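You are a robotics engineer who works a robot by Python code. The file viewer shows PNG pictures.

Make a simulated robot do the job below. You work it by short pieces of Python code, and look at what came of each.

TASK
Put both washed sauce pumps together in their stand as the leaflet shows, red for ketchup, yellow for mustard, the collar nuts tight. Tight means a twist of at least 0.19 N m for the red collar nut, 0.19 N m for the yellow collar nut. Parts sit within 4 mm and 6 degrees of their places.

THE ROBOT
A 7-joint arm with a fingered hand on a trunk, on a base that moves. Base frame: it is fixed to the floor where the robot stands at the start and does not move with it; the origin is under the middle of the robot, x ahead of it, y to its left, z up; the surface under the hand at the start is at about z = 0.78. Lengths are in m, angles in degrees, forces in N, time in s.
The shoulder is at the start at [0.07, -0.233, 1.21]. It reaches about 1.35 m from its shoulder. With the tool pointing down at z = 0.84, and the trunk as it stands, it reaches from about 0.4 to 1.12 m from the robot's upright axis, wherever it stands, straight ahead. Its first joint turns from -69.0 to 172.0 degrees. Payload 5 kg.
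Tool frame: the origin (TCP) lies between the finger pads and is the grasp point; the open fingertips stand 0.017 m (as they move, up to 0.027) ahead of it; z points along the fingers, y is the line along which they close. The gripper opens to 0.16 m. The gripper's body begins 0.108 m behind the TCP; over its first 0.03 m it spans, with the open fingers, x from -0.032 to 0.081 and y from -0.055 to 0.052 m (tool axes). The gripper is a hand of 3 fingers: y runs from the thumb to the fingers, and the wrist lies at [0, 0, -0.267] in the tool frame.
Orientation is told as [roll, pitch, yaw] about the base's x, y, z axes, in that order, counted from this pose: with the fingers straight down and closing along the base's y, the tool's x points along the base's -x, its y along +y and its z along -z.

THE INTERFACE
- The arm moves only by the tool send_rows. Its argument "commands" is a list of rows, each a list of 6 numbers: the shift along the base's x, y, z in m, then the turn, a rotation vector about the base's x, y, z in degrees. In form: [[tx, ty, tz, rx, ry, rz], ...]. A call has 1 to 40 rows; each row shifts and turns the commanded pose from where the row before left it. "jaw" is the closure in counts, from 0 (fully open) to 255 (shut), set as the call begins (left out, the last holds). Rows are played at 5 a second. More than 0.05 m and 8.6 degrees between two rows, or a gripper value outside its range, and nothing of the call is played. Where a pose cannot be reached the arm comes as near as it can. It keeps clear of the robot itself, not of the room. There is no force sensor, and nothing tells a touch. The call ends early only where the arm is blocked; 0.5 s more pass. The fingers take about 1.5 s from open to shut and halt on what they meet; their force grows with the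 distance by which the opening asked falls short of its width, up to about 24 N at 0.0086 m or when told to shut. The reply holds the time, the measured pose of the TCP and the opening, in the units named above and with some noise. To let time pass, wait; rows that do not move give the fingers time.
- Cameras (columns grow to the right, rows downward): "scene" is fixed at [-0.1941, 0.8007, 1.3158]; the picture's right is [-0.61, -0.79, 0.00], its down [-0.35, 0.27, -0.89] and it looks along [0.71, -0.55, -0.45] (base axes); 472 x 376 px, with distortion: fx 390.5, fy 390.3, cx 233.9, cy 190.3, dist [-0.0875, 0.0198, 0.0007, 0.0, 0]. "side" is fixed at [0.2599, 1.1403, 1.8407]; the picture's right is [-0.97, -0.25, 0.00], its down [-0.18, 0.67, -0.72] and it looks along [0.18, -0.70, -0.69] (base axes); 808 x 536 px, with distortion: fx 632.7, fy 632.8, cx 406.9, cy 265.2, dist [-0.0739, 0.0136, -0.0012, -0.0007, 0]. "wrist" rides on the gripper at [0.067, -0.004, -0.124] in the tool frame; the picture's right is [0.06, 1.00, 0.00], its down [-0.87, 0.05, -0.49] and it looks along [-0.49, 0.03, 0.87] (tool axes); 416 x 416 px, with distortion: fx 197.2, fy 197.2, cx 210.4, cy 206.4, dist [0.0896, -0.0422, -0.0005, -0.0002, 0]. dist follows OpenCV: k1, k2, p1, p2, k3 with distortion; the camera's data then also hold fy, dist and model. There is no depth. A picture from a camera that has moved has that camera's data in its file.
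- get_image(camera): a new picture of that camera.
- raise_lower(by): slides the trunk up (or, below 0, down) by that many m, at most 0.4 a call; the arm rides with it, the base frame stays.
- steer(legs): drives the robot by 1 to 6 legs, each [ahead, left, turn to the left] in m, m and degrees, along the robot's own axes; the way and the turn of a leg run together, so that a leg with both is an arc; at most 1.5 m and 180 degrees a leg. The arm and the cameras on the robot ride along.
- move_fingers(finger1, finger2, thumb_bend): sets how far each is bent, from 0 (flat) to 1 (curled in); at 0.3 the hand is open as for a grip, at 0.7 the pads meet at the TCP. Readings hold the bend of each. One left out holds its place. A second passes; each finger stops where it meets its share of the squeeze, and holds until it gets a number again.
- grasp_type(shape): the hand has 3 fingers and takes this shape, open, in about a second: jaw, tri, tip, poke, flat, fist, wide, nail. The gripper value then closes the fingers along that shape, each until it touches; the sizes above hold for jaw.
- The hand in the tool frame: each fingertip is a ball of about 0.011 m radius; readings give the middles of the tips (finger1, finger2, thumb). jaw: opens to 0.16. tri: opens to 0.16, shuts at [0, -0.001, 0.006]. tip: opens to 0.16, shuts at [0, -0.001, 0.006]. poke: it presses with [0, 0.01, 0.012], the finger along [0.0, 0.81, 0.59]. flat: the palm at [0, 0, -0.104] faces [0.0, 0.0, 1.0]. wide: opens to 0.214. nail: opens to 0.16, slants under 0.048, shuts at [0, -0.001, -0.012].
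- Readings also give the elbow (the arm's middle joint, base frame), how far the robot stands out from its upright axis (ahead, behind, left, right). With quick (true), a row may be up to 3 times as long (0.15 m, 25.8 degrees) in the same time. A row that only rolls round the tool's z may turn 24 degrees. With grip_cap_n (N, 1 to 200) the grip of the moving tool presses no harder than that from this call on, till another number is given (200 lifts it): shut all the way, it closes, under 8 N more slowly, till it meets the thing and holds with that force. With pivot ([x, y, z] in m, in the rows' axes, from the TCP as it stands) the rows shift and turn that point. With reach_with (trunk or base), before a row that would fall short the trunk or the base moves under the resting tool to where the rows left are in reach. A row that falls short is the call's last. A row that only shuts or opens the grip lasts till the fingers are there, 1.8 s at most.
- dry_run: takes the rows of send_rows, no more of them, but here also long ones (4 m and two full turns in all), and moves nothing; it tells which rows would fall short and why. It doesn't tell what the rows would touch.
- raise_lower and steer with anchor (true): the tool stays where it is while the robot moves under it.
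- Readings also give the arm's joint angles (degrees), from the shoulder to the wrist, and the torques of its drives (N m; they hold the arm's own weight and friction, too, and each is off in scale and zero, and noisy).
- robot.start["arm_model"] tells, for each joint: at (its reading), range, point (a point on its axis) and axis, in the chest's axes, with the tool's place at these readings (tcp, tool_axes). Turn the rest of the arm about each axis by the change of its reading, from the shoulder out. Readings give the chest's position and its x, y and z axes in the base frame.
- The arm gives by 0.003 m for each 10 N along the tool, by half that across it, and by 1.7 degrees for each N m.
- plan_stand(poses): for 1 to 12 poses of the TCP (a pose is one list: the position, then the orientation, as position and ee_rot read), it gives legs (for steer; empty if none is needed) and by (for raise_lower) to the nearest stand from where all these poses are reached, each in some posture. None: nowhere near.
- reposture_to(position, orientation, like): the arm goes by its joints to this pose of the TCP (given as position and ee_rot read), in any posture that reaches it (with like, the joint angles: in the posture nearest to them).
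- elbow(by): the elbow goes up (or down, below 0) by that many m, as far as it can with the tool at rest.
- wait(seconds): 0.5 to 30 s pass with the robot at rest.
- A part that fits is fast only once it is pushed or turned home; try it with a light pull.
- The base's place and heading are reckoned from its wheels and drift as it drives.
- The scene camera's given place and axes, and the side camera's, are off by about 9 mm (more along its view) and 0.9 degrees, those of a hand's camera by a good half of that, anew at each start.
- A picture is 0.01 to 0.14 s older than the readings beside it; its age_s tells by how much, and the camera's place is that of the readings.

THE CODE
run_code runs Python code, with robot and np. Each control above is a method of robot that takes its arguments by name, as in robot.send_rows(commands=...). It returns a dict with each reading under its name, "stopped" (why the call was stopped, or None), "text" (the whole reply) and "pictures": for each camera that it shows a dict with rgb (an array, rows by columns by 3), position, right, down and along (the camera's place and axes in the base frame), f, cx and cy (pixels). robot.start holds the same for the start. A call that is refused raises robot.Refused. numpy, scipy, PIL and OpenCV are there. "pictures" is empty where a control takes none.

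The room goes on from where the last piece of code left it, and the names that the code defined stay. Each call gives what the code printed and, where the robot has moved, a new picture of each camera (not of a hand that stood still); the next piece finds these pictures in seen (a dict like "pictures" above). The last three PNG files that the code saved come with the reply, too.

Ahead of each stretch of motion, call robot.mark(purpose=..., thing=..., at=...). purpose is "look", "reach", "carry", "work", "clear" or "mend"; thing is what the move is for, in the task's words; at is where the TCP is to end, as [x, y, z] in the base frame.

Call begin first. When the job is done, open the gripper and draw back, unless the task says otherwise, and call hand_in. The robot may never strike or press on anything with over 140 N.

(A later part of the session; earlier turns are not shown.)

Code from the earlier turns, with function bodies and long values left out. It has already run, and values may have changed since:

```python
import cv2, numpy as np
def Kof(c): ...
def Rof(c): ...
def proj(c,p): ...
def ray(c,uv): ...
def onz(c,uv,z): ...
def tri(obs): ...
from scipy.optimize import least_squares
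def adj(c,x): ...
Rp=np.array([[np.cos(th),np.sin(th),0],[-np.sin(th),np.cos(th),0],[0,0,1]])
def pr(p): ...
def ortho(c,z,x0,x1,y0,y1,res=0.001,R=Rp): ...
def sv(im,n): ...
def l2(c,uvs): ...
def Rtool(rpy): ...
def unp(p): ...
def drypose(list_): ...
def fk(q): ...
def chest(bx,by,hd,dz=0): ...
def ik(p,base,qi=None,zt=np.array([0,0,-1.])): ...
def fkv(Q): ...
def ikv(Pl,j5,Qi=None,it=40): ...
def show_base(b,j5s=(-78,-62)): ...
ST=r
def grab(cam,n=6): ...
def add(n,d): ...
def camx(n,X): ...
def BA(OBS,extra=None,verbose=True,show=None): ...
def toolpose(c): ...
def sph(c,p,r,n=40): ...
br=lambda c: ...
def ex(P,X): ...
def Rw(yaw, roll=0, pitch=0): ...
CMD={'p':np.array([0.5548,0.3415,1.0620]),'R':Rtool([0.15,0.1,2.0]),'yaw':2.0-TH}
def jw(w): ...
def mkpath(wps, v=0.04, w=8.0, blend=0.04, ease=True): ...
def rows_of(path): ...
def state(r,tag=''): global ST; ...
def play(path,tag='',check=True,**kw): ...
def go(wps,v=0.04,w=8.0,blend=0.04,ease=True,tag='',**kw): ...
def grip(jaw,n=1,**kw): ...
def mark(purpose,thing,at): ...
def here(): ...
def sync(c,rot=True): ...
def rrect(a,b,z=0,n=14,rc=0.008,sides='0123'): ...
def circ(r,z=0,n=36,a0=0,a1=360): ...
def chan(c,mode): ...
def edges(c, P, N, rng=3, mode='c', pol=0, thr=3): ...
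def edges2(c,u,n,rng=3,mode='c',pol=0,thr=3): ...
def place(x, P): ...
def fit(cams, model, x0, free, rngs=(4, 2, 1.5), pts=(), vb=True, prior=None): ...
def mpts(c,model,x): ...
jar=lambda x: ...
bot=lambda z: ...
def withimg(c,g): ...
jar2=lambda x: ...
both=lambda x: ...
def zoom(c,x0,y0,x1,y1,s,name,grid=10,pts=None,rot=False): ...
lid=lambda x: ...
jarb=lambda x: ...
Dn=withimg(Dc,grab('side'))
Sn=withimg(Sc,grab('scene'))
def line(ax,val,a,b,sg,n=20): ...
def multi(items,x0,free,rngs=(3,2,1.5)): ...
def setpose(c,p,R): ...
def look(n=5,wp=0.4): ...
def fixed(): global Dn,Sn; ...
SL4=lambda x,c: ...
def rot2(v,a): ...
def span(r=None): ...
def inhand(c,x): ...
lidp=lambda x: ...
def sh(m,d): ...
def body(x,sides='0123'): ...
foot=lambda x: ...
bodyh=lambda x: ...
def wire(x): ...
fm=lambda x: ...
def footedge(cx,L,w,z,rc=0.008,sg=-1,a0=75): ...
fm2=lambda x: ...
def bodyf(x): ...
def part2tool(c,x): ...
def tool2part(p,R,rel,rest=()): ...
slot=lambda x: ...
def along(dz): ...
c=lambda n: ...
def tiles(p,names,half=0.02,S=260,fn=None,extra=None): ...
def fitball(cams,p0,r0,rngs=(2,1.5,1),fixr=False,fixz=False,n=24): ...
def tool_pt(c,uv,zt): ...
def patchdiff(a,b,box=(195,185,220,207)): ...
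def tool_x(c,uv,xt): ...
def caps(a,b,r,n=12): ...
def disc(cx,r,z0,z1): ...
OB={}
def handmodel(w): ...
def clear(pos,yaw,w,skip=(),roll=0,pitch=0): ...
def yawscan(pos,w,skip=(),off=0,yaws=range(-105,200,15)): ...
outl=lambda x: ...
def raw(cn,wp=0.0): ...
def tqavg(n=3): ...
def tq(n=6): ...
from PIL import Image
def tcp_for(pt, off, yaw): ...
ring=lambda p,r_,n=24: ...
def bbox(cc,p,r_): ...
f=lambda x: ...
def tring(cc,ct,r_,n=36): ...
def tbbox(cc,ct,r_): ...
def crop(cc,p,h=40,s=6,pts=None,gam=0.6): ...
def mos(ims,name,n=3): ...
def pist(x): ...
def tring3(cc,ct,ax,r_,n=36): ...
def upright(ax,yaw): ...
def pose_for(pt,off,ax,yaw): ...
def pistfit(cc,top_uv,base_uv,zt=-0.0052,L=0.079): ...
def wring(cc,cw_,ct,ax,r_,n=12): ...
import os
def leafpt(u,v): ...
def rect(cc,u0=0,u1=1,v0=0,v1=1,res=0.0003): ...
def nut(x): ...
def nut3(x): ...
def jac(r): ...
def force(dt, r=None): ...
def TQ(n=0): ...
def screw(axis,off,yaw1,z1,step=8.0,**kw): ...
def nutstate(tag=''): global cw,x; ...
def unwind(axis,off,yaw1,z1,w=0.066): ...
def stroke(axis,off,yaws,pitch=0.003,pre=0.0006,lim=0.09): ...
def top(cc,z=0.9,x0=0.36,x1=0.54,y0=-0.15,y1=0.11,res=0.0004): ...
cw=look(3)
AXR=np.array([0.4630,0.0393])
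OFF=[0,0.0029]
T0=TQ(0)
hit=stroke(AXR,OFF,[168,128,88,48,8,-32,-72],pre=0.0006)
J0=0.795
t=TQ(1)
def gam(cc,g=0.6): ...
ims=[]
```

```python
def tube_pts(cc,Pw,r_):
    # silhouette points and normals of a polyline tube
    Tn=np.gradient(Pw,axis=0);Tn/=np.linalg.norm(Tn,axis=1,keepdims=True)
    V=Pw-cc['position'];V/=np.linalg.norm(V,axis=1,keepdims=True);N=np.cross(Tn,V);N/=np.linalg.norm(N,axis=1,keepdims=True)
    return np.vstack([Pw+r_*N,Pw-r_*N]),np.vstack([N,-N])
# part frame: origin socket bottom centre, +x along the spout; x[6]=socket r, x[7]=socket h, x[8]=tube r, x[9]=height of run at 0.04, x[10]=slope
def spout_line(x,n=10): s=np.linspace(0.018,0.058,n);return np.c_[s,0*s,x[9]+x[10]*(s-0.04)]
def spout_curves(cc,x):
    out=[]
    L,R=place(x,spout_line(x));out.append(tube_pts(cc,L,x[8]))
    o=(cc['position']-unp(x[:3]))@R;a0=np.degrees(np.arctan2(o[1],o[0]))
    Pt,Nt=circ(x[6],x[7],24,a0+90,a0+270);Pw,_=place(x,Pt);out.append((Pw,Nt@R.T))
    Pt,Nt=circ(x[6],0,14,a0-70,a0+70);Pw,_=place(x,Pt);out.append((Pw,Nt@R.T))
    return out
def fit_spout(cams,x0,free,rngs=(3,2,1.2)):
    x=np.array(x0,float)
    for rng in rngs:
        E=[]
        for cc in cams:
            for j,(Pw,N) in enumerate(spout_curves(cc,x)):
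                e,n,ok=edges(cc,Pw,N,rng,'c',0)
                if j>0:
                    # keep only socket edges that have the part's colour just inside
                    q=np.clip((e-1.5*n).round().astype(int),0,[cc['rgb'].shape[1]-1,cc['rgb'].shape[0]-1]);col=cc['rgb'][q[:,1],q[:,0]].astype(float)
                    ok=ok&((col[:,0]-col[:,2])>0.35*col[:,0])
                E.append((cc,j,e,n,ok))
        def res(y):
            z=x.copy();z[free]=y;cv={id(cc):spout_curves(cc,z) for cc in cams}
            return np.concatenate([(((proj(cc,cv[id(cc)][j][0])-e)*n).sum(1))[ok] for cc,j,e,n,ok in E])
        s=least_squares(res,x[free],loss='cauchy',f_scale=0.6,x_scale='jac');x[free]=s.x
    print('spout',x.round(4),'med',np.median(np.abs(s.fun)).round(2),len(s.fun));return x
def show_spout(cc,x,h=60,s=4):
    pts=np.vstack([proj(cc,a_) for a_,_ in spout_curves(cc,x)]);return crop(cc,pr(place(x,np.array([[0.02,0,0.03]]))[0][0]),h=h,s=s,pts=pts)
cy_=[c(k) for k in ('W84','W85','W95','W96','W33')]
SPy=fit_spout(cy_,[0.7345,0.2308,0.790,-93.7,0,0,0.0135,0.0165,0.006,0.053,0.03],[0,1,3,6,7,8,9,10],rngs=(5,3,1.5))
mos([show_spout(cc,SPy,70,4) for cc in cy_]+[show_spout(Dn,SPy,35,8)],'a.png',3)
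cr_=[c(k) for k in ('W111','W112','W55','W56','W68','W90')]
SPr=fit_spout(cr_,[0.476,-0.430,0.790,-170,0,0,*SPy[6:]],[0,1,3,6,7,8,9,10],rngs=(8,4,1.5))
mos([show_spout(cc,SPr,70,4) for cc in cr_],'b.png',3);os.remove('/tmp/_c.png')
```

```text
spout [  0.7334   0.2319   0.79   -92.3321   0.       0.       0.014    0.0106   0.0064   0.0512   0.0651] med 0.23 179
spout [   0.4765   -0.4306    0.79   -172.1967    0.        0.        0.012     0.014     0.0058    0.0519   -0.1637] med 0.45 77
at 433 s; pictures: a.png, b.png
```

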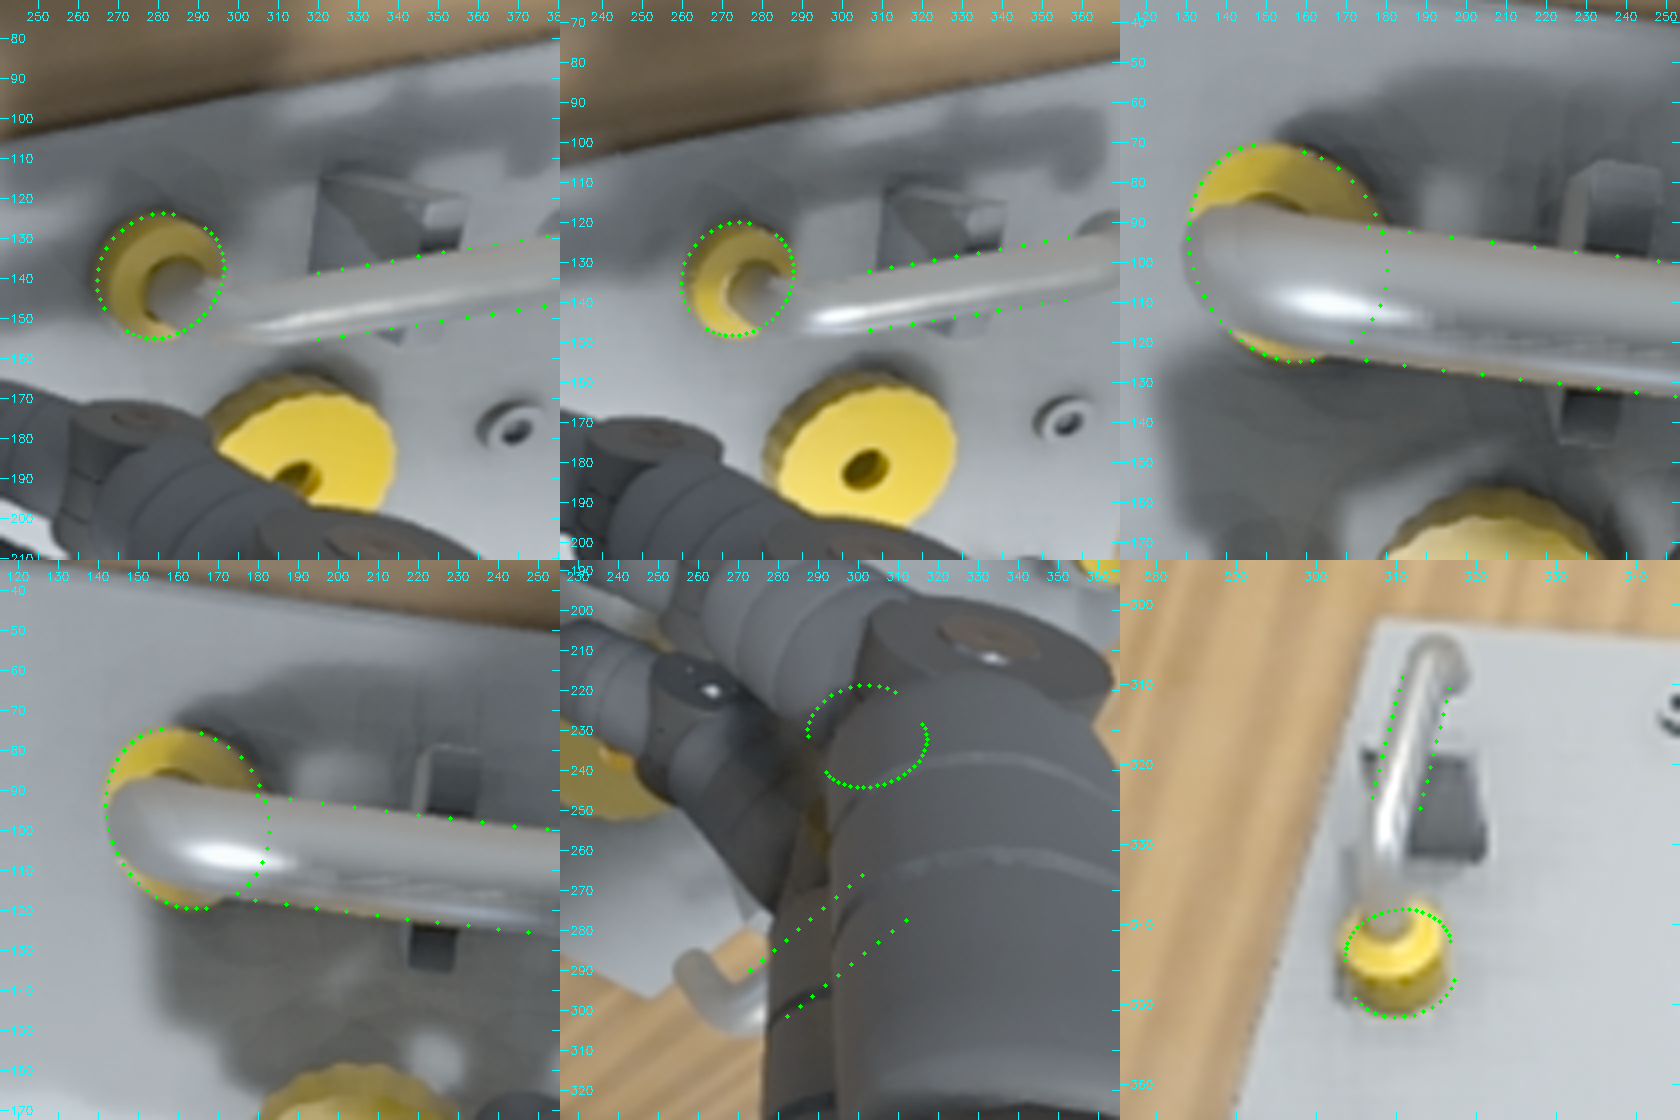

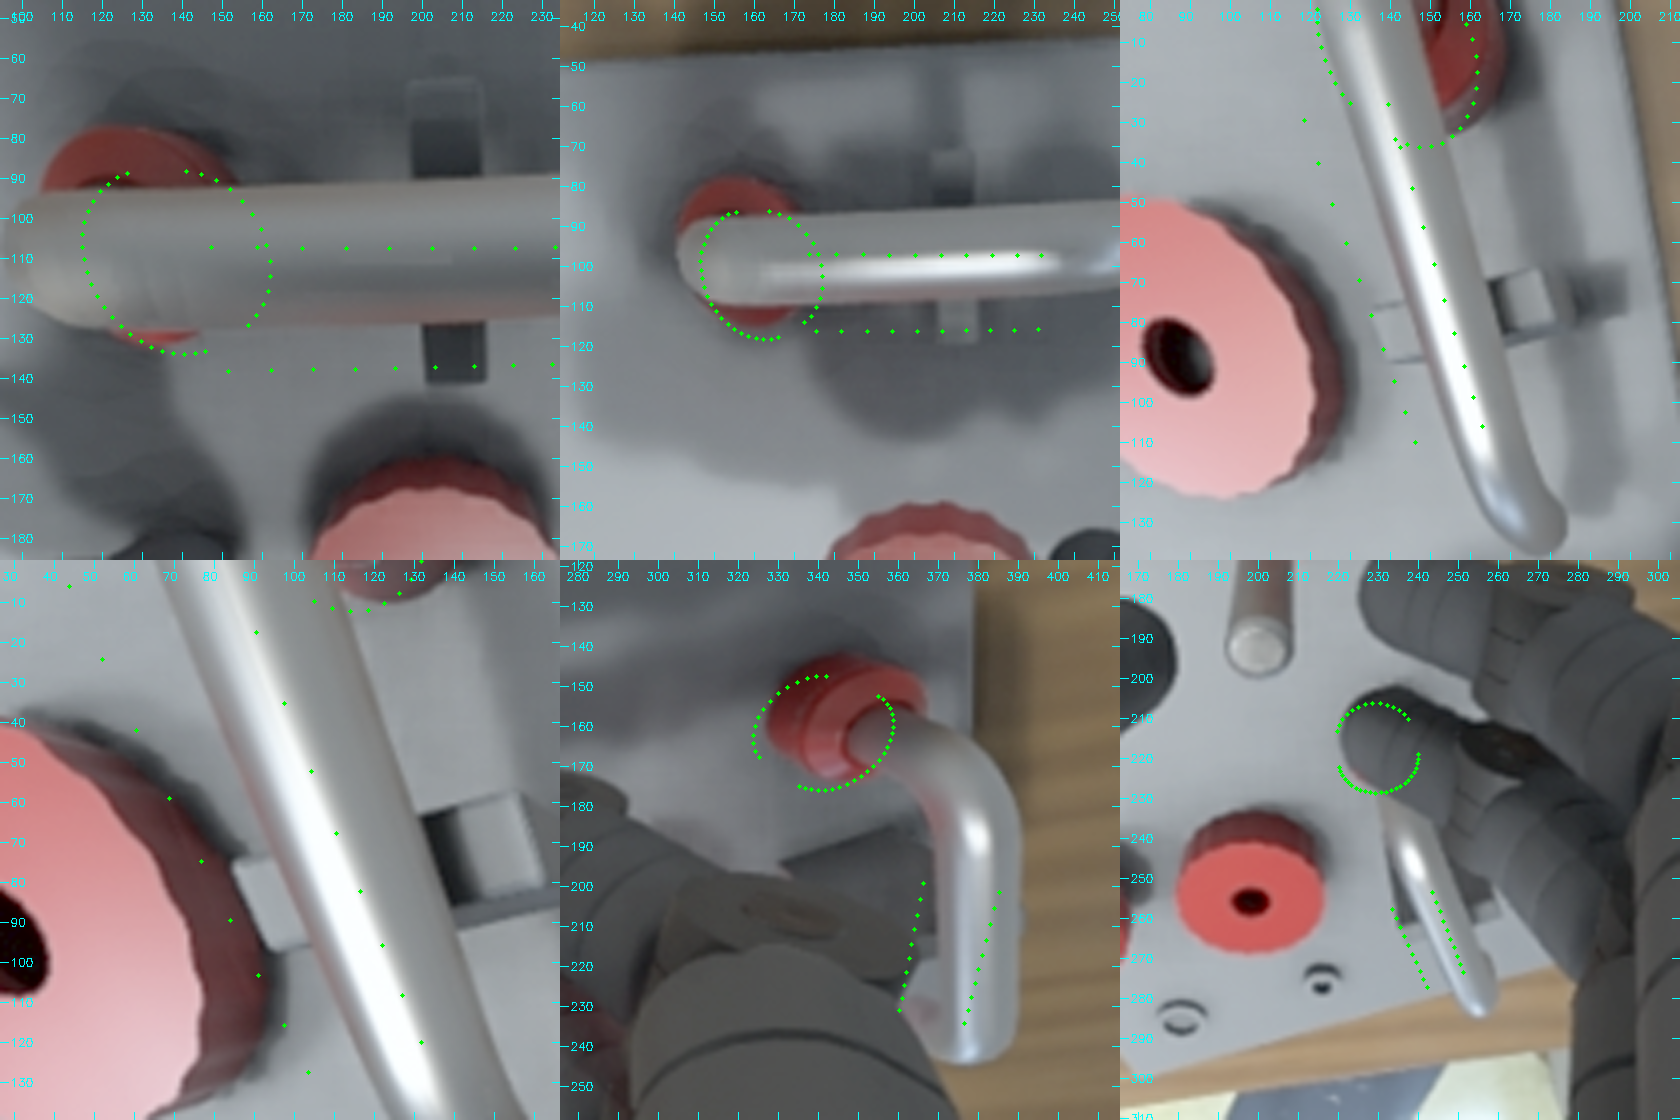

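```python
cr_=[c(k) for k in ('W111','W112','W55','W56','W68')]
SPr=fit_spout(cr_,[0.4785,-0.4345,0.790,-172.5,0,0,0.0138,0.012,0.0064,0.0512,0.0],[0,1,3,9,10],rngs=(5,3,1.5))
mos([show_spout(cc,SPr,70,4) for cc in cr_],'b.png',3)
ims=[]
for k,p_ in (('W68',SPr),('W70',SPr),('W84',SPy),('W73',SPy)):
    cc=c(k);pts=np.vstack([proj(cc,ring([p_[0],p_[1],0.790+h_],r_,20)) for h_,r_ in ((0,0.0138),(0.013,0.0138),(0.018,0.0105))])
    ims.append(crop(cc,[p_[0],p_[1],0.802],h=30,s=8,pts=pts));ims.append(crop(cc,[p_[0],p_[1],0.802],h=30,s=8))
mos(ims,'a.png',4);os.remove('/tmp/_c.png')
```

```text
spout [   0.4799   -0.4341    0.79   -169.9253    0.        0.        0.0138    0.012     0.0064    0.0538    0.3723] med 0.49 112
at 433 s; pictures: b.png, a.png
```

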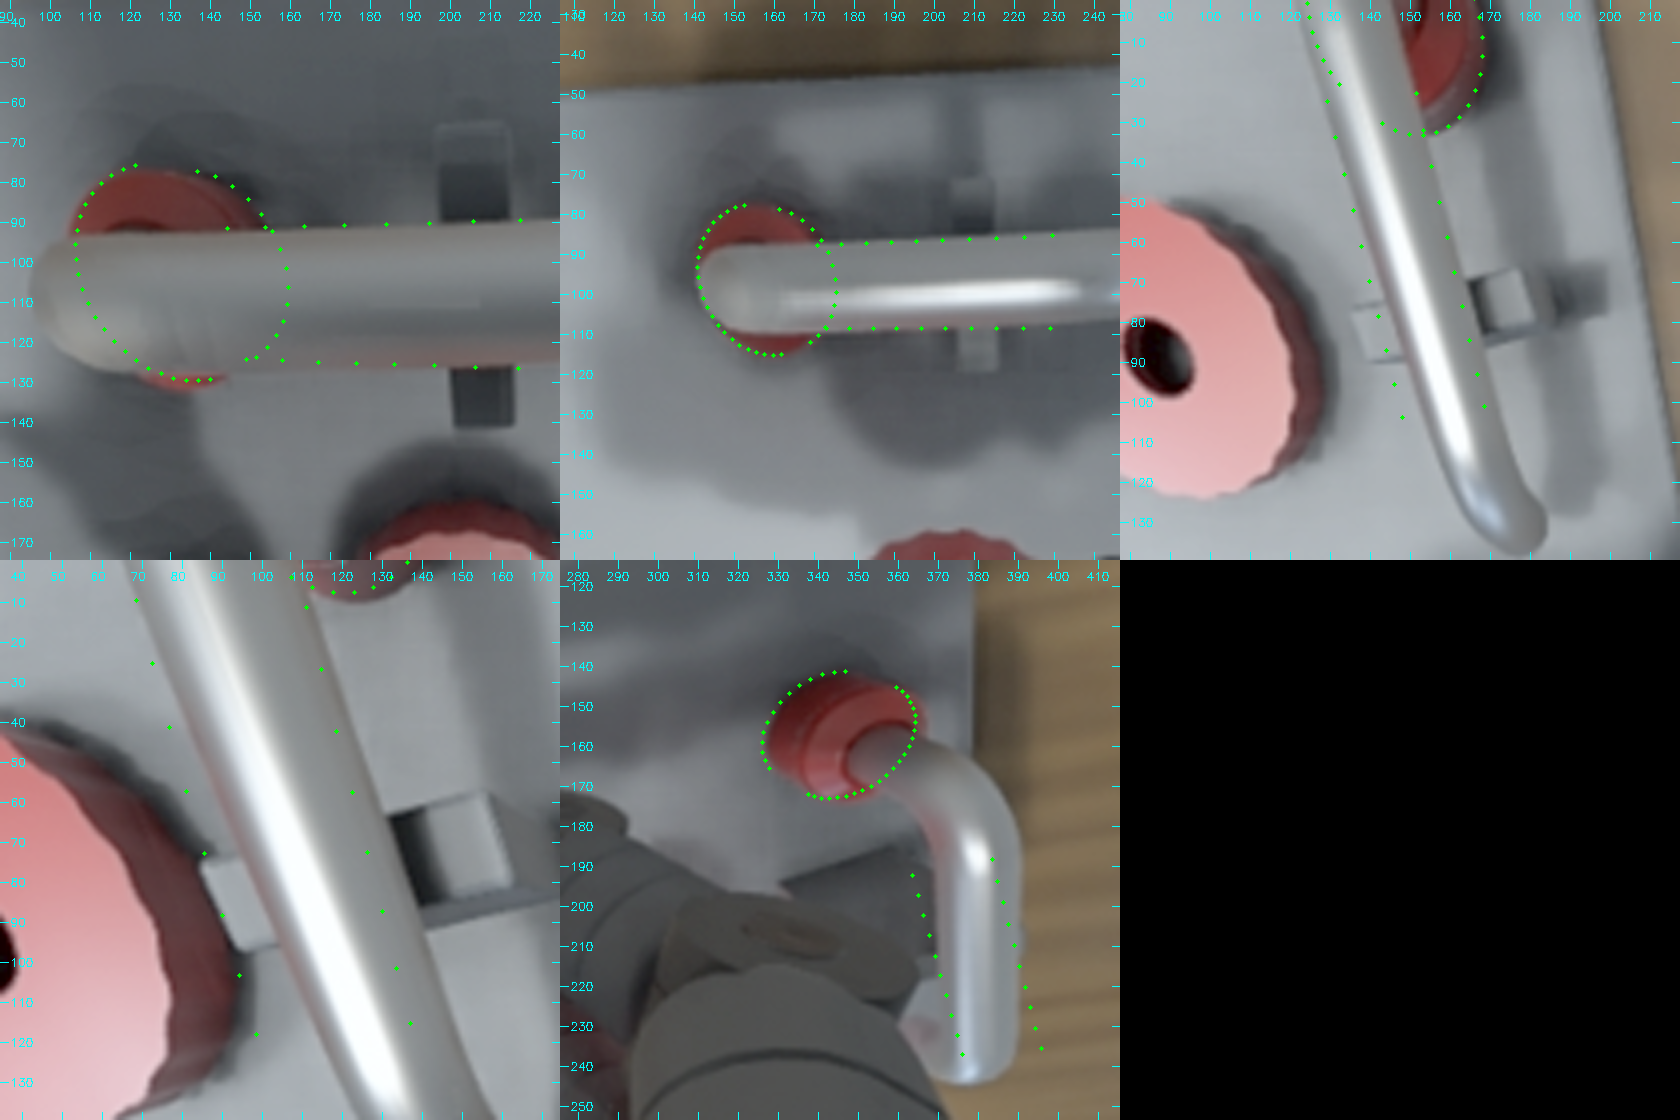

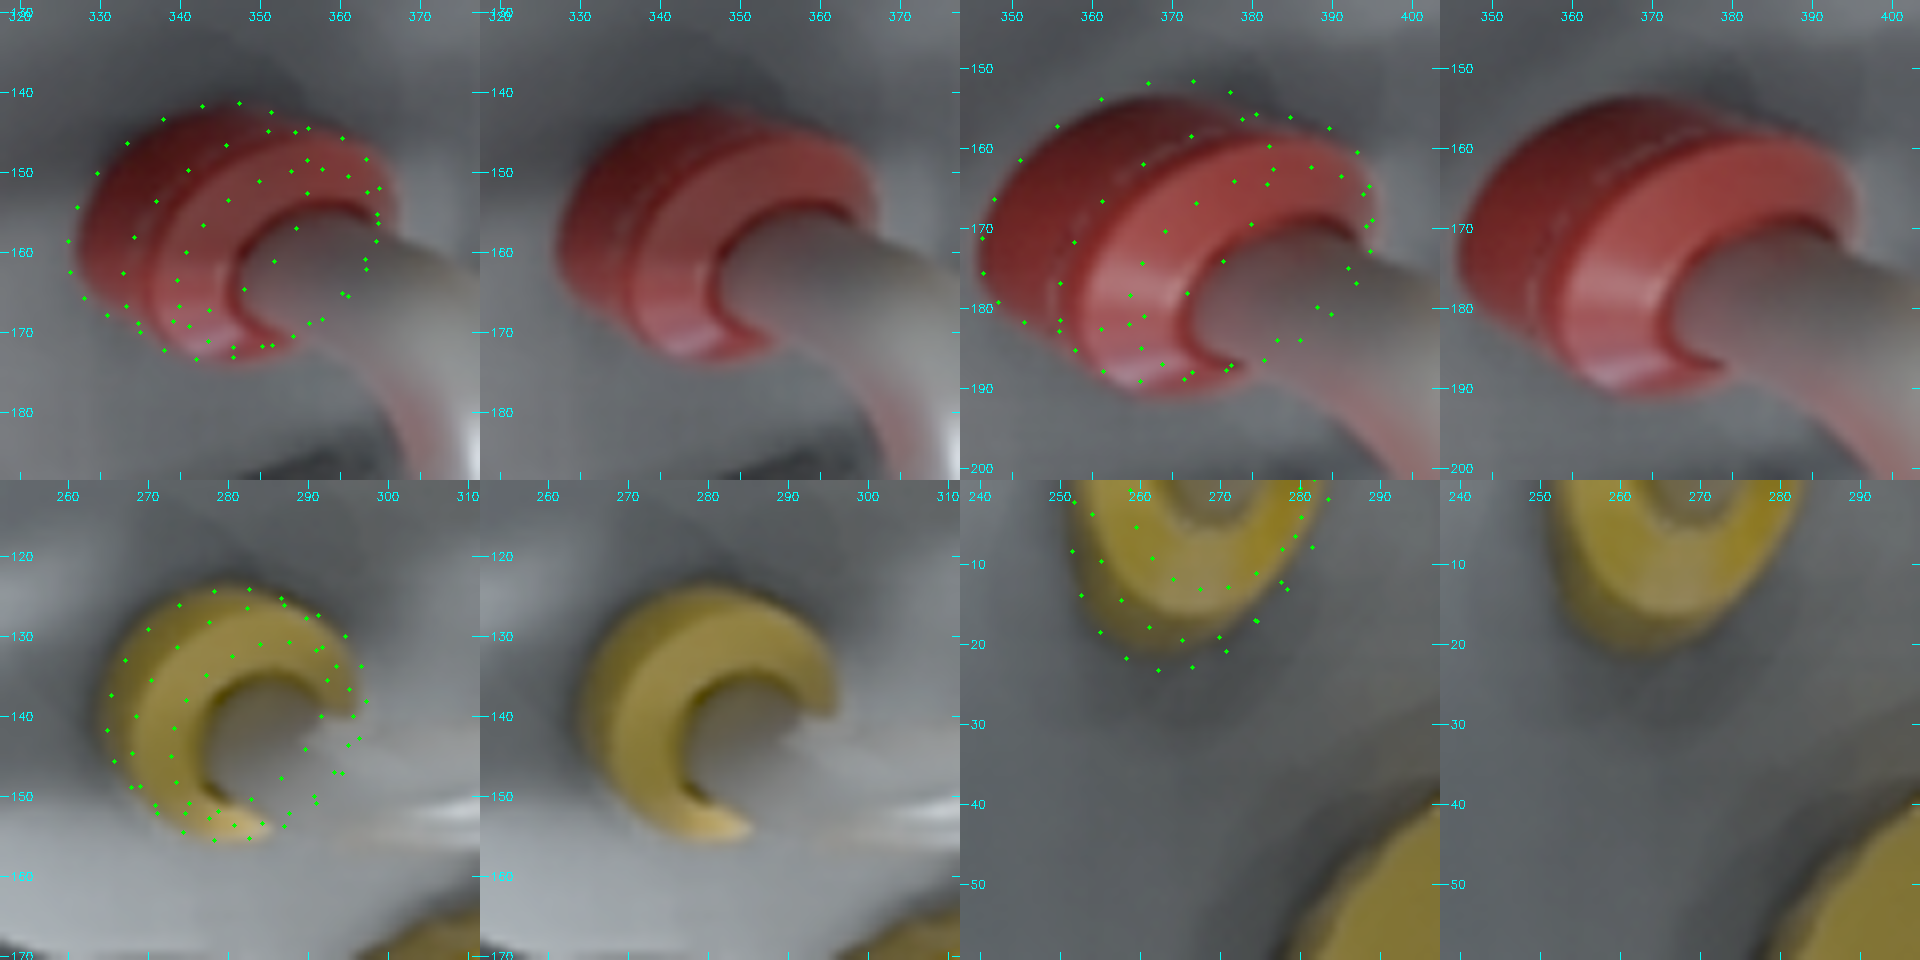

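```python
c55=c('W55')
for uv,xx in (((284,181),0.027),((361,213),0.029),((121,192),0.014),((33,227),0.016)): print(uv,(tool_x(c55,uv,xx)*1000).round(1))
print(OB['ypost'][:3],len(OB['ypost']),OB['rpost'][:3])
for k,uv in (('W95',[(226,77),(249,78),(221,145),(238,146)]),('W96',[(223,80),(236,80),(217,135),(229,135)])):
    print(k,[[pr(onz(c(k),u_,z_))[0].tolist() for u_ in uv] for z_ in (0.838,)])
SPr=fit_spout(cr_,[0.4795,-0.4345,0.790,-172.0,0,0,0.0136,0.014,0.0064,0.0512,0.06],[0,1,3],rngs=(4,2,1.2))
mos([show_spout(cc,SPr,70,4) for cc in cr_],'b.png',3);os.remove('/tmp/_c.png')
```

```text
(284, 181) [ 27.   46.7 -23.8]
(361, 213) [ 29.   64.6 -59.2]
(121, 192) [ 14.  -45.7 -21.7]
(33, 227) [ 16.  -64.4 -60.2]
[(array([0.74988408, 0.18850309, 0.79      ]), 0.005), (array([0.74915745, 0.18853368, 0.79400182]), 0.005), (array([0.74843082, 0.18856426, 0.79800364]), 0.005)] 24 [(array([ 0.43982801, -0.45799097,  0.79      ]), 0.005), (array([ 0.43975577, -0.4572673 ,  0.79404727]), 0.005), (array([ 0.43968353, -0.45654362,  0.79809455]), 0.005)]
W95 [[[0.7453, 0.1926, 0.838], [0.7455, 0.1829, 0.838], [0.718, 0.1923, 0.838], [0.718, 0.1838, 0.838]]]
W96 [[[0.7457, 0.1904, 0.838], [0.746, 0.1833, 0.838], [0.7177, 0.1915, 0.838], [0.7181, 0.1841, 0.838]]]
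spout [   0.4797   -0.4343    0.79   -169.5331    0.        0.        0.0136    0.014     0.0064    0.0512    0.06  ] med 0.37 100
at 433 s; pictures: b.png
```

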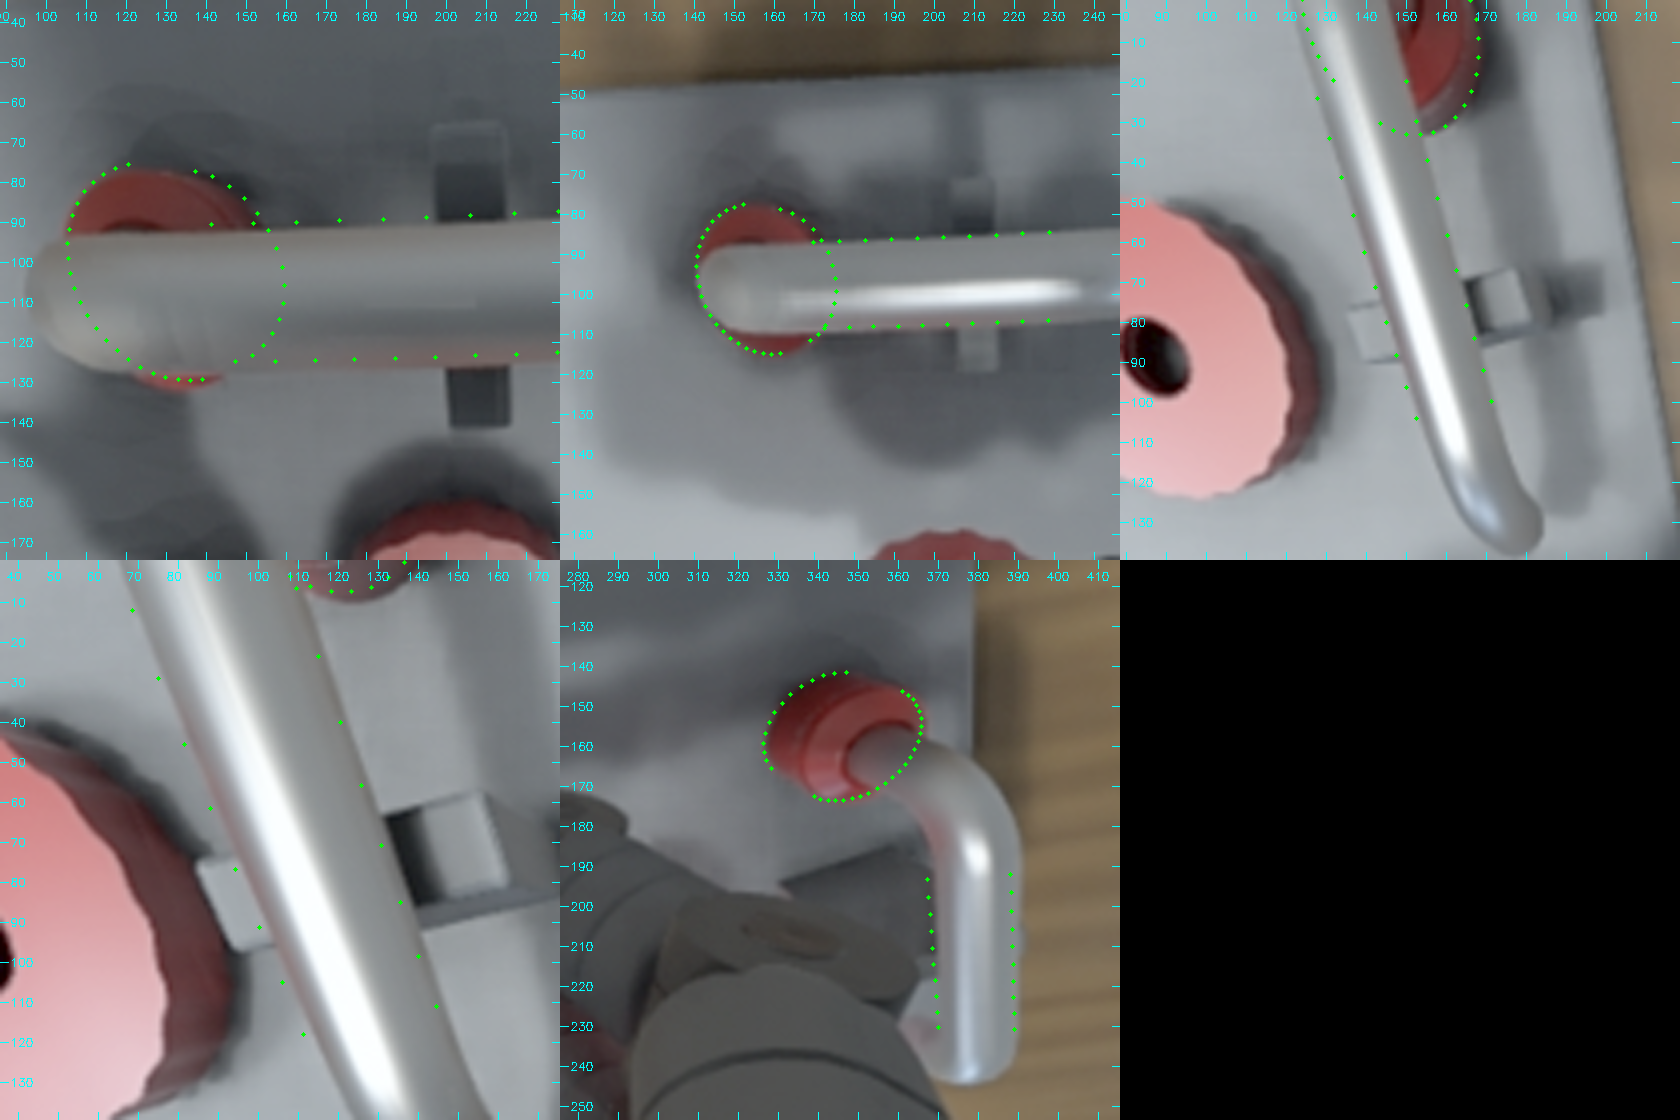

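```python
def nailmodel(w):
    a=w/2+0.0105;o=[]
    for x_,s in((0.0152,1),(-0.0152,1),(0,-1)):
        J=[(a,-0.0125),(a+0.023,-0.023),(0.053+a*0.5,-0.059),(0.035,-0.11)];Rr=[0.0105,0.0135,0.015,0.016]
        for i in range(3):
            for t in np.linspace(0,1,8): o.append((np.array([x_,s*(J[i][0]*(1-t)+J[i+1][0]*t),J[i][1]*(1-t)+J[i+1][1]*t]),Rr[i]*(1-t)+Rr[i+1]*t))
    o+=caps([0,-0.02,-0.14],[0,0.02,-0.14],0.036,3)+caps([0.03,0,-0.125],[0.068,-0.002,-0.125],0.017,4)
    return np.array([p for p,r in o]),np.array([r for p,r in o])
def spout_ob(x0,y0,z0,d,post=False):
    u=np.array([np.cos(np.radians(d)),np.sin(np.radians(d)),0]);v=np.array([-u[1],u[0],0]);o=np.array([x0,y0,z0]);Z=np.array([0,0,1.])
    L=caps(o+Z*0.02,o+Z*0.045,0.0064,6)+caps(o+u*0.008+Z*0.05,o+u*0.068+Z*0.053,0.0064,14)+caps(o+u*0.068+Z*0.053,o+u*0.083+Z*0.03,0.0064,6)
    Pq=[]
    for zz,ww in zip(np.linspace(0.004,0.046,8),np.linspace(0.016,0.010,8)):
        Pq+=caps(o+u*0.044+v*ww+Z*zz,o+u*0.044-v*ww+Z*zz,0.0045,7)
    return L,Pq
def disc(cx,cy,z0,z1,r_):
    return [(np.array([cx+(r_-0.003)*np.cos(t),cy+(r_-0.003)*np.sin(t),z]),0.003) for t in np.linspace(0,2*np.pi,40,endpoint=False) for z in np.linspace(z0+0.003,z1-0.003,4)]
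def clr(model,pos,yaw,obs,sweep=0.08):
    P_,r_=model;out={}
    for k,o in obs.items():
        Qq=np.array([p for p,_ in o]);q=np.array([x_ for _,x_ in o]);best=1
        for dz in np.arange(0,sweep+1e-6,0.005):
            Pw=P_@(Rp@Rw(yaw)).T+pos+[0,0,dz];best=min(best,(np.linalg.norm(Pw[:,None]-Qq[None],axis=2)-r_[:,None]-q[None]).min())
        out[k]=round(float(best)*1000,1)
    return out
SO=[0,0.003,0]
for dl in (12,17,22):
    Ly,Py=spout_ob(SPy[0],SPy[1],0.79,SPy[3]);Lr,Pr=spout_ob(SPr[0],SPr[1],0.79,SPr[3])
    yy=SPy[3]+180+dl;yr=SPr[3]+180+dl
    print(dl,'ytray',yy.round(1),clr(nailmodel(0.042),tcp_for([SPy[0],SPy[1],0.788],SO,yy),yy,{'tube':Ly,'post':Py,'knob':OB['yknob'],'cup':disc(0.733,0.3128,0.79,0.802,0.019)}))
    print(dl,'rtray',yr.round(1),clr(nailmodel(0.042),tcp_for([SPr[0],SPr[1],0.788],SO,yr),yr,{'tube':Lr,'post':Pr,'knob':OB['rknob'],'cup':disc(0.5571,-0.415,0.79,0.802,0.019)}))
    Lt,_=spout_ob(0.419,-0.075,0.905,180)
    ob={'nut':disc(0.4645,-0.076,0.925,0.945,0.025),'rod':caps([0.4645,-0.076,0.94],[0.4645,-0.076,0.99],0.0055,10),'cyl':disc(0.4645,-0.076,0.904,0.926,0.0195),'rnut':disc(0.4625,0.04,0.925,0.945,0.025),'rout':disc(0.417,0.04,0.904,0.917,0.01)}
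    for w in (0.021,0.042): print(dl,'target',w,clr(nailmodel(w),tcp_for([0.419,-0.075,0.903],SO,dl),dl,dict(ob,**({'tube':Lt} if w>0.03 else {}))))
    Lt2,_=spout_ob(0.419,-0.075,0.905,180)
    print(dl,'red target vs yellow spout',clr(nailmodel(0.046),tcp_for([0.417,0.04,0.903],SO,dl),dl,{'yspout':Lt2,'ynut':ob['nut']}))
```

```text
12 ytray 99.7 {'tube': 7.8, 'post': 10.1, 'knob': 52.6, 'cup': 47.5}
12 rtray 22.5 {'tube': 7.8, 'post': 10.1, 'knob': 32.1, 'cup': 45.8}
12 target 0.021 {'nut': 5.3, 'rod': 24.7, 'cyl': 10.8, 'rnut': 31.1, 'rout': 45.8}
12 target 0.042 {'nut': 13.2, 'rod': 28.0, 'cyl': 18.7, 'rnut': 27.6, 'rout': 38.5, 'tube': 7.8}
12 red target vs yellow spout {'yspout': 25.9, 'ynut': 20.3}
17 ytray 104.7 {'tube': 5.9, 'post': 7.5, 'knob': 52.6, 'cup': 50.2}
17 rtray 27.5 {'tube': 5.9, 'post': 7.5, 'knob': 30.3, 'cup': 48.6}
17 target 0.021 {'nut': 7.4, 'rod': 26.7, 'cyl': 12.9, 'rnut': 34.3, 'rout': 45.5}
17 target 0.042 {'nut': 12.3, 'rod': 27.4, 'cyl': 17.8, 'rnut': 31.2, 'rout': 38.2, 'tube': 5.9}
17 red target vs yellow spout {'yspout': 29.4, 'ynut': 18.6}
22 ytray 109.7 {'tube': 3.9, 'post': 4.6, 'knob': 53.5, 'cup': 47.2}
22 rtray 32.5 {'tube': 3.9, 'post': 4.6, 'knob': 29.3, 'cup': 46.8}
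22 target 0.021 {'nut': 6.9, 'rod': 26.2, 'cyl': 12.4, 'rnut': 37.9, 'rout': 45.7}
22 target 0.042 {'nut': 9.5, 'rod': 26.2, 'cyl': 15.1, 'rnut': 35.3, 'rout': 38.7, 'tube': 3.9}
22 red target vs yellow spout {'yspout': 33.8, 'ynut': 18.0}
at 433 s; pictures: none, as the robot has not moved
```

```python
h=here()
mark('clear','red collar nut',[h[0],h[1],1.035])
grip(jw(0.068),n=1,grip_cap_n=24)
go([[h[0],h[1],1.04,h[3]]],v=0.035)
DL=14;yy=SPy[3]+180+DL
tg=tcp_for([SPy[0],SPy[1],0.788],SO,yy);print(tg,yy)
mark('reach','spout of the yellow pump',tg)
r=robot.grasp_type(shape='nail');state(r)
go([[0.60,0.15,1.02,115],[tg[0],tg[1],0.93,yy],[tg[0],tg[1],0.868,yy]],v=0.04,blend=0.05,jaw=jw(0.043),grip_cap_n=24);print(ST['fingertips'])
cw=look(8,wp=0.0)
x=fit_spout([cw],np.r_[SPy[:6],0.0136,0.014,SPy[8:]],[0,1,3],rngs=(4,2,1.2))
Image.fromarray(show_spout(cw,x,70,7)).save('b.png');os.remove('/tmp/_c.png')
```

```text
grip t=433.9 pos'=[0.4644 0.0416 0.9401] yaw'=130.5 err=[-0.8  0.4 -4.2] rot=[ 0.15  0.13 -0.  ] w=0.0666 q=[100.9, 37.8, -121.2, 125.7, -65.1, -6.9, -55.8] elb'=[ 0.36 -0.32  1.49] tq=[42.48, -1.64, 16.27, 4.76, 0.49, 0.92, 0.74] 
   tips [[0.0144, 0.0444, 0.0068], [-0.0148, 0.0445, 0.0066], [0.0006, -0.0448, 0.0049]] [0.53, 0.53, 0.53]
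 t=435.2 pos'=[0.4648 0.0415 1.037 ] yaw'=130.5 err=[-0.4  0.3 -3. ] rot=[ 0.22  0.05 -0.  ] w=0.0669 q=[109.9, 39.5, -117.0, 129.7, -69.7, 2.9, -52.8] elb'=[ 0.33 -0.33  1.55] tq=[40.39, -4.68, 16.34, 2.13, 0.42, 1.03, 0.83] 
[0.73631471 0.23250391 0.788     ] 101.6679045879251
 t=436.1 pos'=[0.4648 0.0416 1.0365] yaw'=130.5 err=[-0.4  0.4 -3.5] rot=[ 0.15  0.13 -0.  ] w=0.1591 q=[109.9, 39.4, -117.0, 129.7, -69.7, 2.9, -52.7] elb'=[ 0.33 -0.33  1.55] tq=[40.74, -5.22, 16.45, 2.45, 0.44, 0.97, 0.78] 
 t=439.0 pos'=[0.7346 0.2333 0.8628] yaw'=101.7 err=[-1.7  0.8 -5.2] rot=[0.06 0.22 0.03] w=0.042 q=[91.8, 8.6, -116.7, 80.4, -64.2, 5.8, -38.5] elb'=[ 0.5  -0.08  1.41] tq=[54.43, 1.17, 17.17, 1.31, 0.48, 0.88, 0.76] 
[[0.0147, 0.0325, -0.0117], [-0.0154, 0.0315, -0.012], [-0.001, -0.0341, -0.0133]]
W126 tool [0.7347 0.2331 0.8628] cam-cmd [-1.6  0.4 -5.3]
spout [  0.7344   0.2322   0.79   -92.9718   0.       0.       0.0136   0.014    0.0064   0.0512   0.0651] med 0.1 29
at 439 s; pictures: scene, wrist, side, b.png
```

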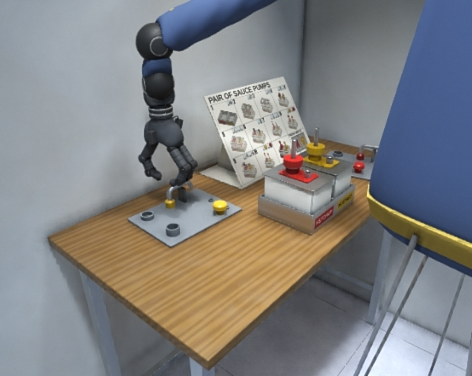

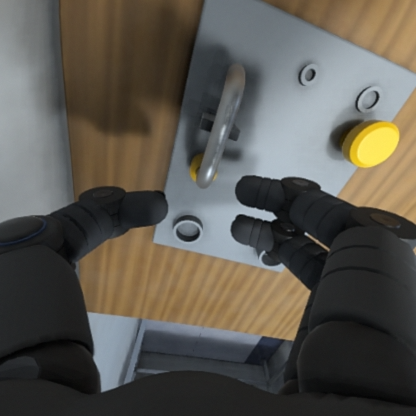

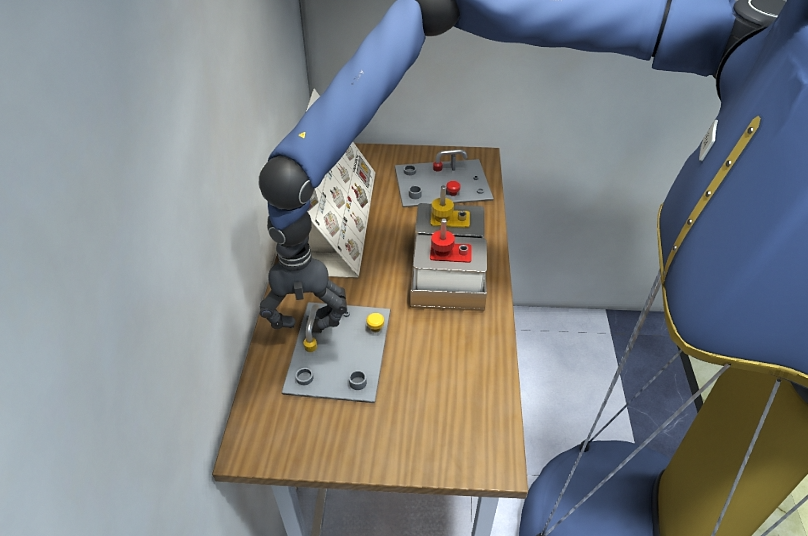

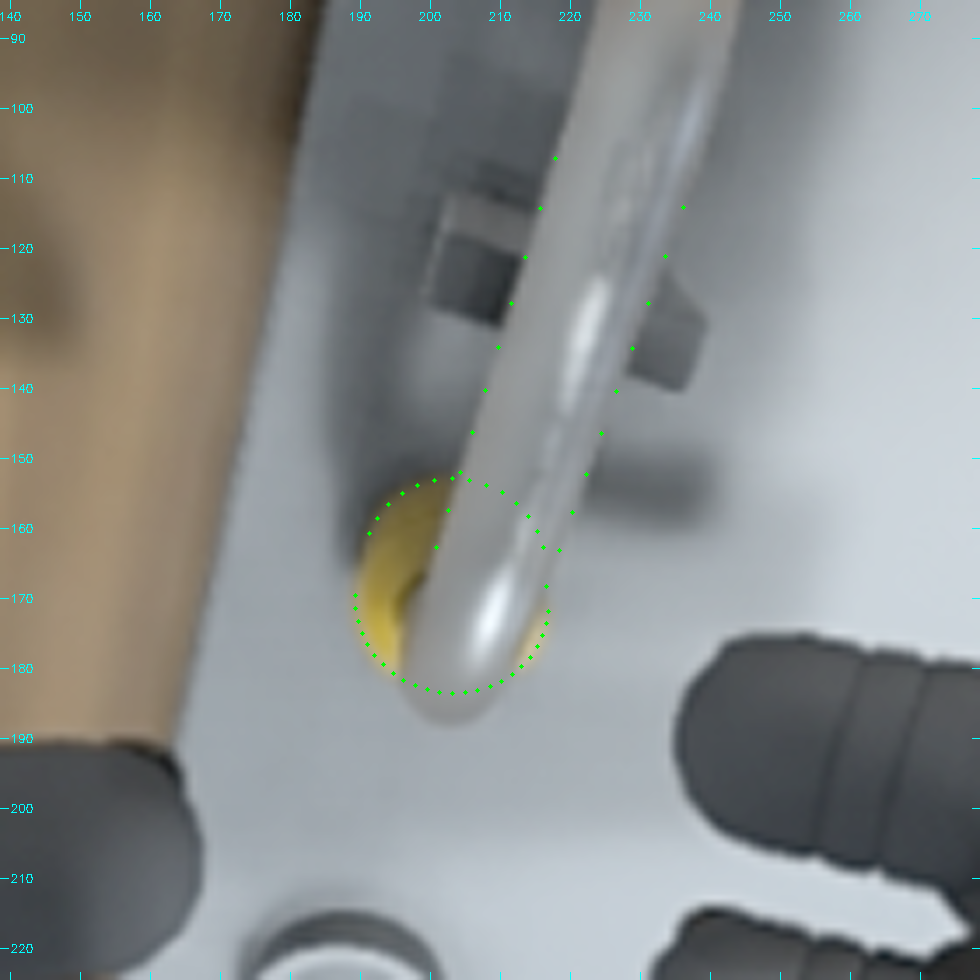

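```python
CMD['p'][2]-=0.0043
yy=x[3]+180+DL
go([[0.7380,0.2325,0.85,yy],[0.7380,0.2325,0.7895,yy]],v=0.02,blend=0.004);print(ST['fingertips'])
cw=look(8,wp=0.2)
x=fit_spout([cw],x,[0,1,3],rngs=(4,2,1.2));p,R=cw['tool'];print('socket in tool',(R.T@(unp(x[:3])-p)*1000).round(1))
Image.fromarray(show_spout(cw,x,70,7)).save('b.png');os.remove('/tmp/_c.png')
```

```text
t=440.5 pos'=[0.7381 0.2321 0.7897] yaw'=101.0 err=[ 0.1 -0.4  0.2] rot=[0.14 0.33 0.07] w=0.0422 q=[86.7, 6.6, -119.2, 74.7, -60.5, 4.2, -40.7] elb'=[ 0.5  -0.06  1.36] tq=[56.2, 0.25, 17.3, 1.89, 0.47, 0.93, 0.81] 
[[0.0147, 0.0325, -0.0117], [-0.0154, 0.0315, -0.012], [-0.001, -0.0341, -0.0133]]
W127 tool [0.7384 0.2325 0.7891] cam-cmd [ 1.   0.3 -1.1]
spout [  0.7332   0.2316   0.79   -93.2032   0.       0.       0.0136   0.014    0.0064   0.0512   0.0651] med 0.28 35
socket in tool [-0.1  5.4 -0.8]
at 441 s; pictures: scene, wrist, side, b.png
```

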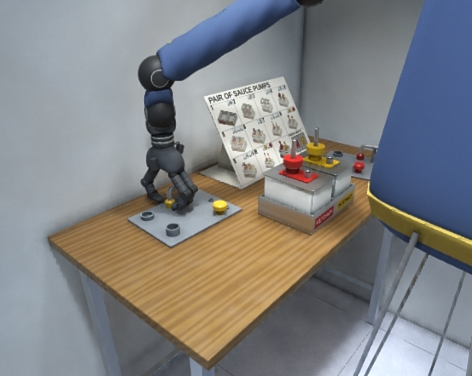

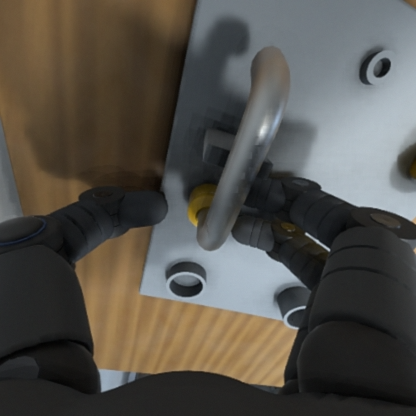

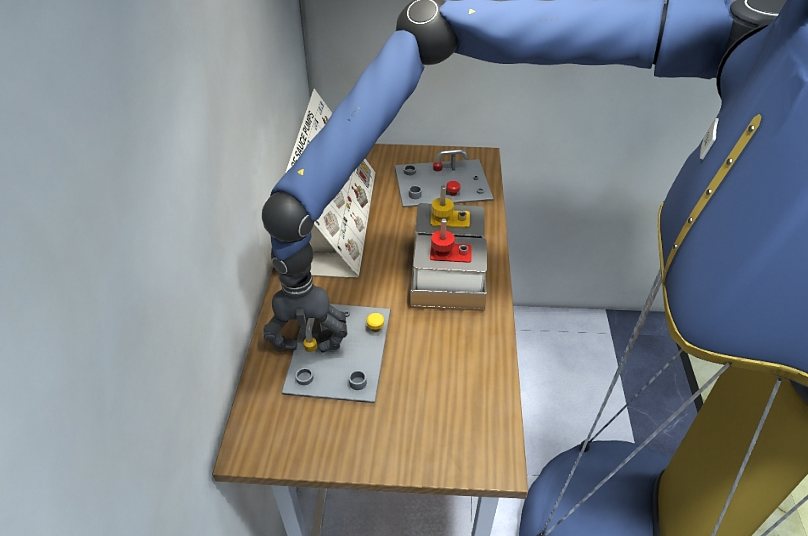

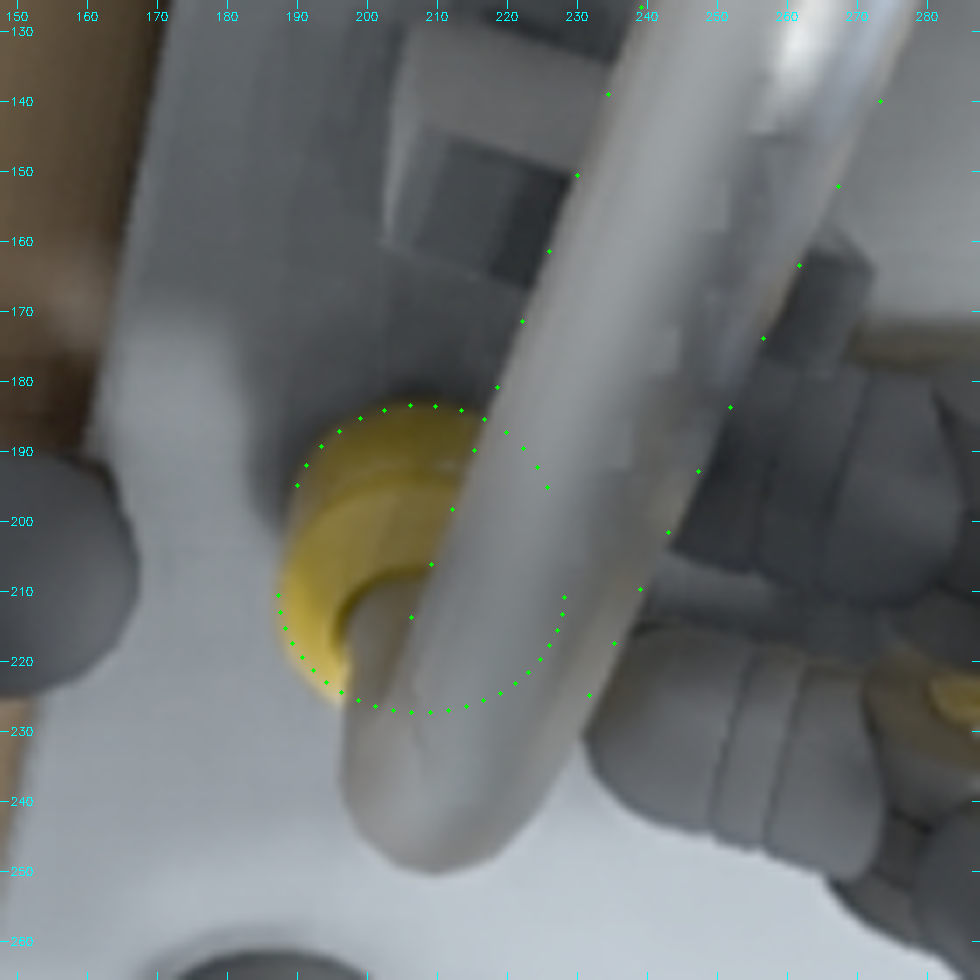

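```python
go([[0.7366,0.2322,0.7883,yy]],v=0.01)
grip(255,n=2,grip_cap_n=14);print(span())
mark('carry','spout of the yellow pump',[0.419,-0.078,0.903])
go([[0.7366,0.2322,0.815,yy]],v=0.012);print(ST['fingertips'],span())
cw=look(8,wp=0.2);fixed()
p,R=cw['tool'];x0=x.copy();x0[:3]=pr(p+R@np.array([0,0.004,-0.002]))
x=fit_spout([cw],x0,[0,1,2,3],rngs=(4,2,1.2));print('socket in tool',(R.T@(unp(x[:3])-p)*1000).round(1),'rel yaw',x[3]+180-yy)
x2=fit_spout([cw],x,[0,1,2,3,4,5],rngs=(3,2,1.2));print('socket in tool',(R.T@(unp(x2[:3])-p)*1000).round(1),'rel yaw',x2[3]+180-yy)
mos([show_spout(cw,x2,70,4),show_spout(Dn,x2,35,8),show_spout(Sn,x2,28,10)],'b.png',3);os.remove('/tmp/_c.png')
```

```text
t=441.1 pos'=[0.7373 0.2309 0.7876] yaw'=101.0 err=[ 0.7 -1.3 -0.7] rot=[0.06 0.22 0.07] w=0.0422 q=[86.6, 6.8, -119.2, 75.0, -60.4, 3.9, -40.6] elb'=[ 0.5  -0.06  1.36] tq=[55.98, 0.47, 16.64, 1.55, 0.51, 1.04, 0.79] 
grip t=443.1 pos'=[0.737  0.2308 0.7878] yaw'=101.0 err=[ 0.4 -1.4 -0.5] rot=[0.06 0.22 0.07] w=0.0168 q=[86.6, 6.8, -119.2, 75.0, -60.5, 4.0, -40.6] elb'=[ 0.5  -0.06  1.36] tq=[56.86, -0.24, 17.06, 1.02, 0.69, 0.74, 0.76] 
   tips [[0.0153, 0.0176, -0.0105], [-0.0144, 0.019, -0.0123], [0.0, -0.0209, -0.0138]] [0.72, 0.71, 0.56]
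0.0392
 t=444.3 pos'=[0.7375 0.2318 0.8163] yaw'=101.0 err=[ 0.9 -0.4  1.3] rot=[0.28 0.16 0.07] w=0.016 q=[88.3, 7.5, -118.2, 77.0, -61.9, 4.4, -39.7] elb'=[ 0.5  -0.07  1.38] tq=[55.47, 0.47, 17.13, 1.98, 0.36, 1.02, 0.77] 
[[0.015, 0.0161, -0.0112], [-0.0145, 0.0183, -0.0117], [0.0, -0.0209, -0.0138]] 0.038099999999999995
W128 tool [0.7368 0.2325 0.8161] cam-cmd [-0.5  1.   1.4]
spout [  0.7303   0.232    0.8169 -90.3836   0.       0.       0.0136   0.014    0.0064   0.0512   0.0651] med 0.22 25
socket in tool [-0.8  6.4 -0.8] rel yaw -11.411799012040248
spout [  0.7307   0.2303   0.8193 -91.3233  -0.1476   3.848    0.0136   0.014    0.0064   0.0512   0.0651] med 0.14 24
socket in tool [ 0.9  6.3 -3.2] rel yaw -12.351438939602303
at 444 s; pictures: scene, wrist, side, b.png
```

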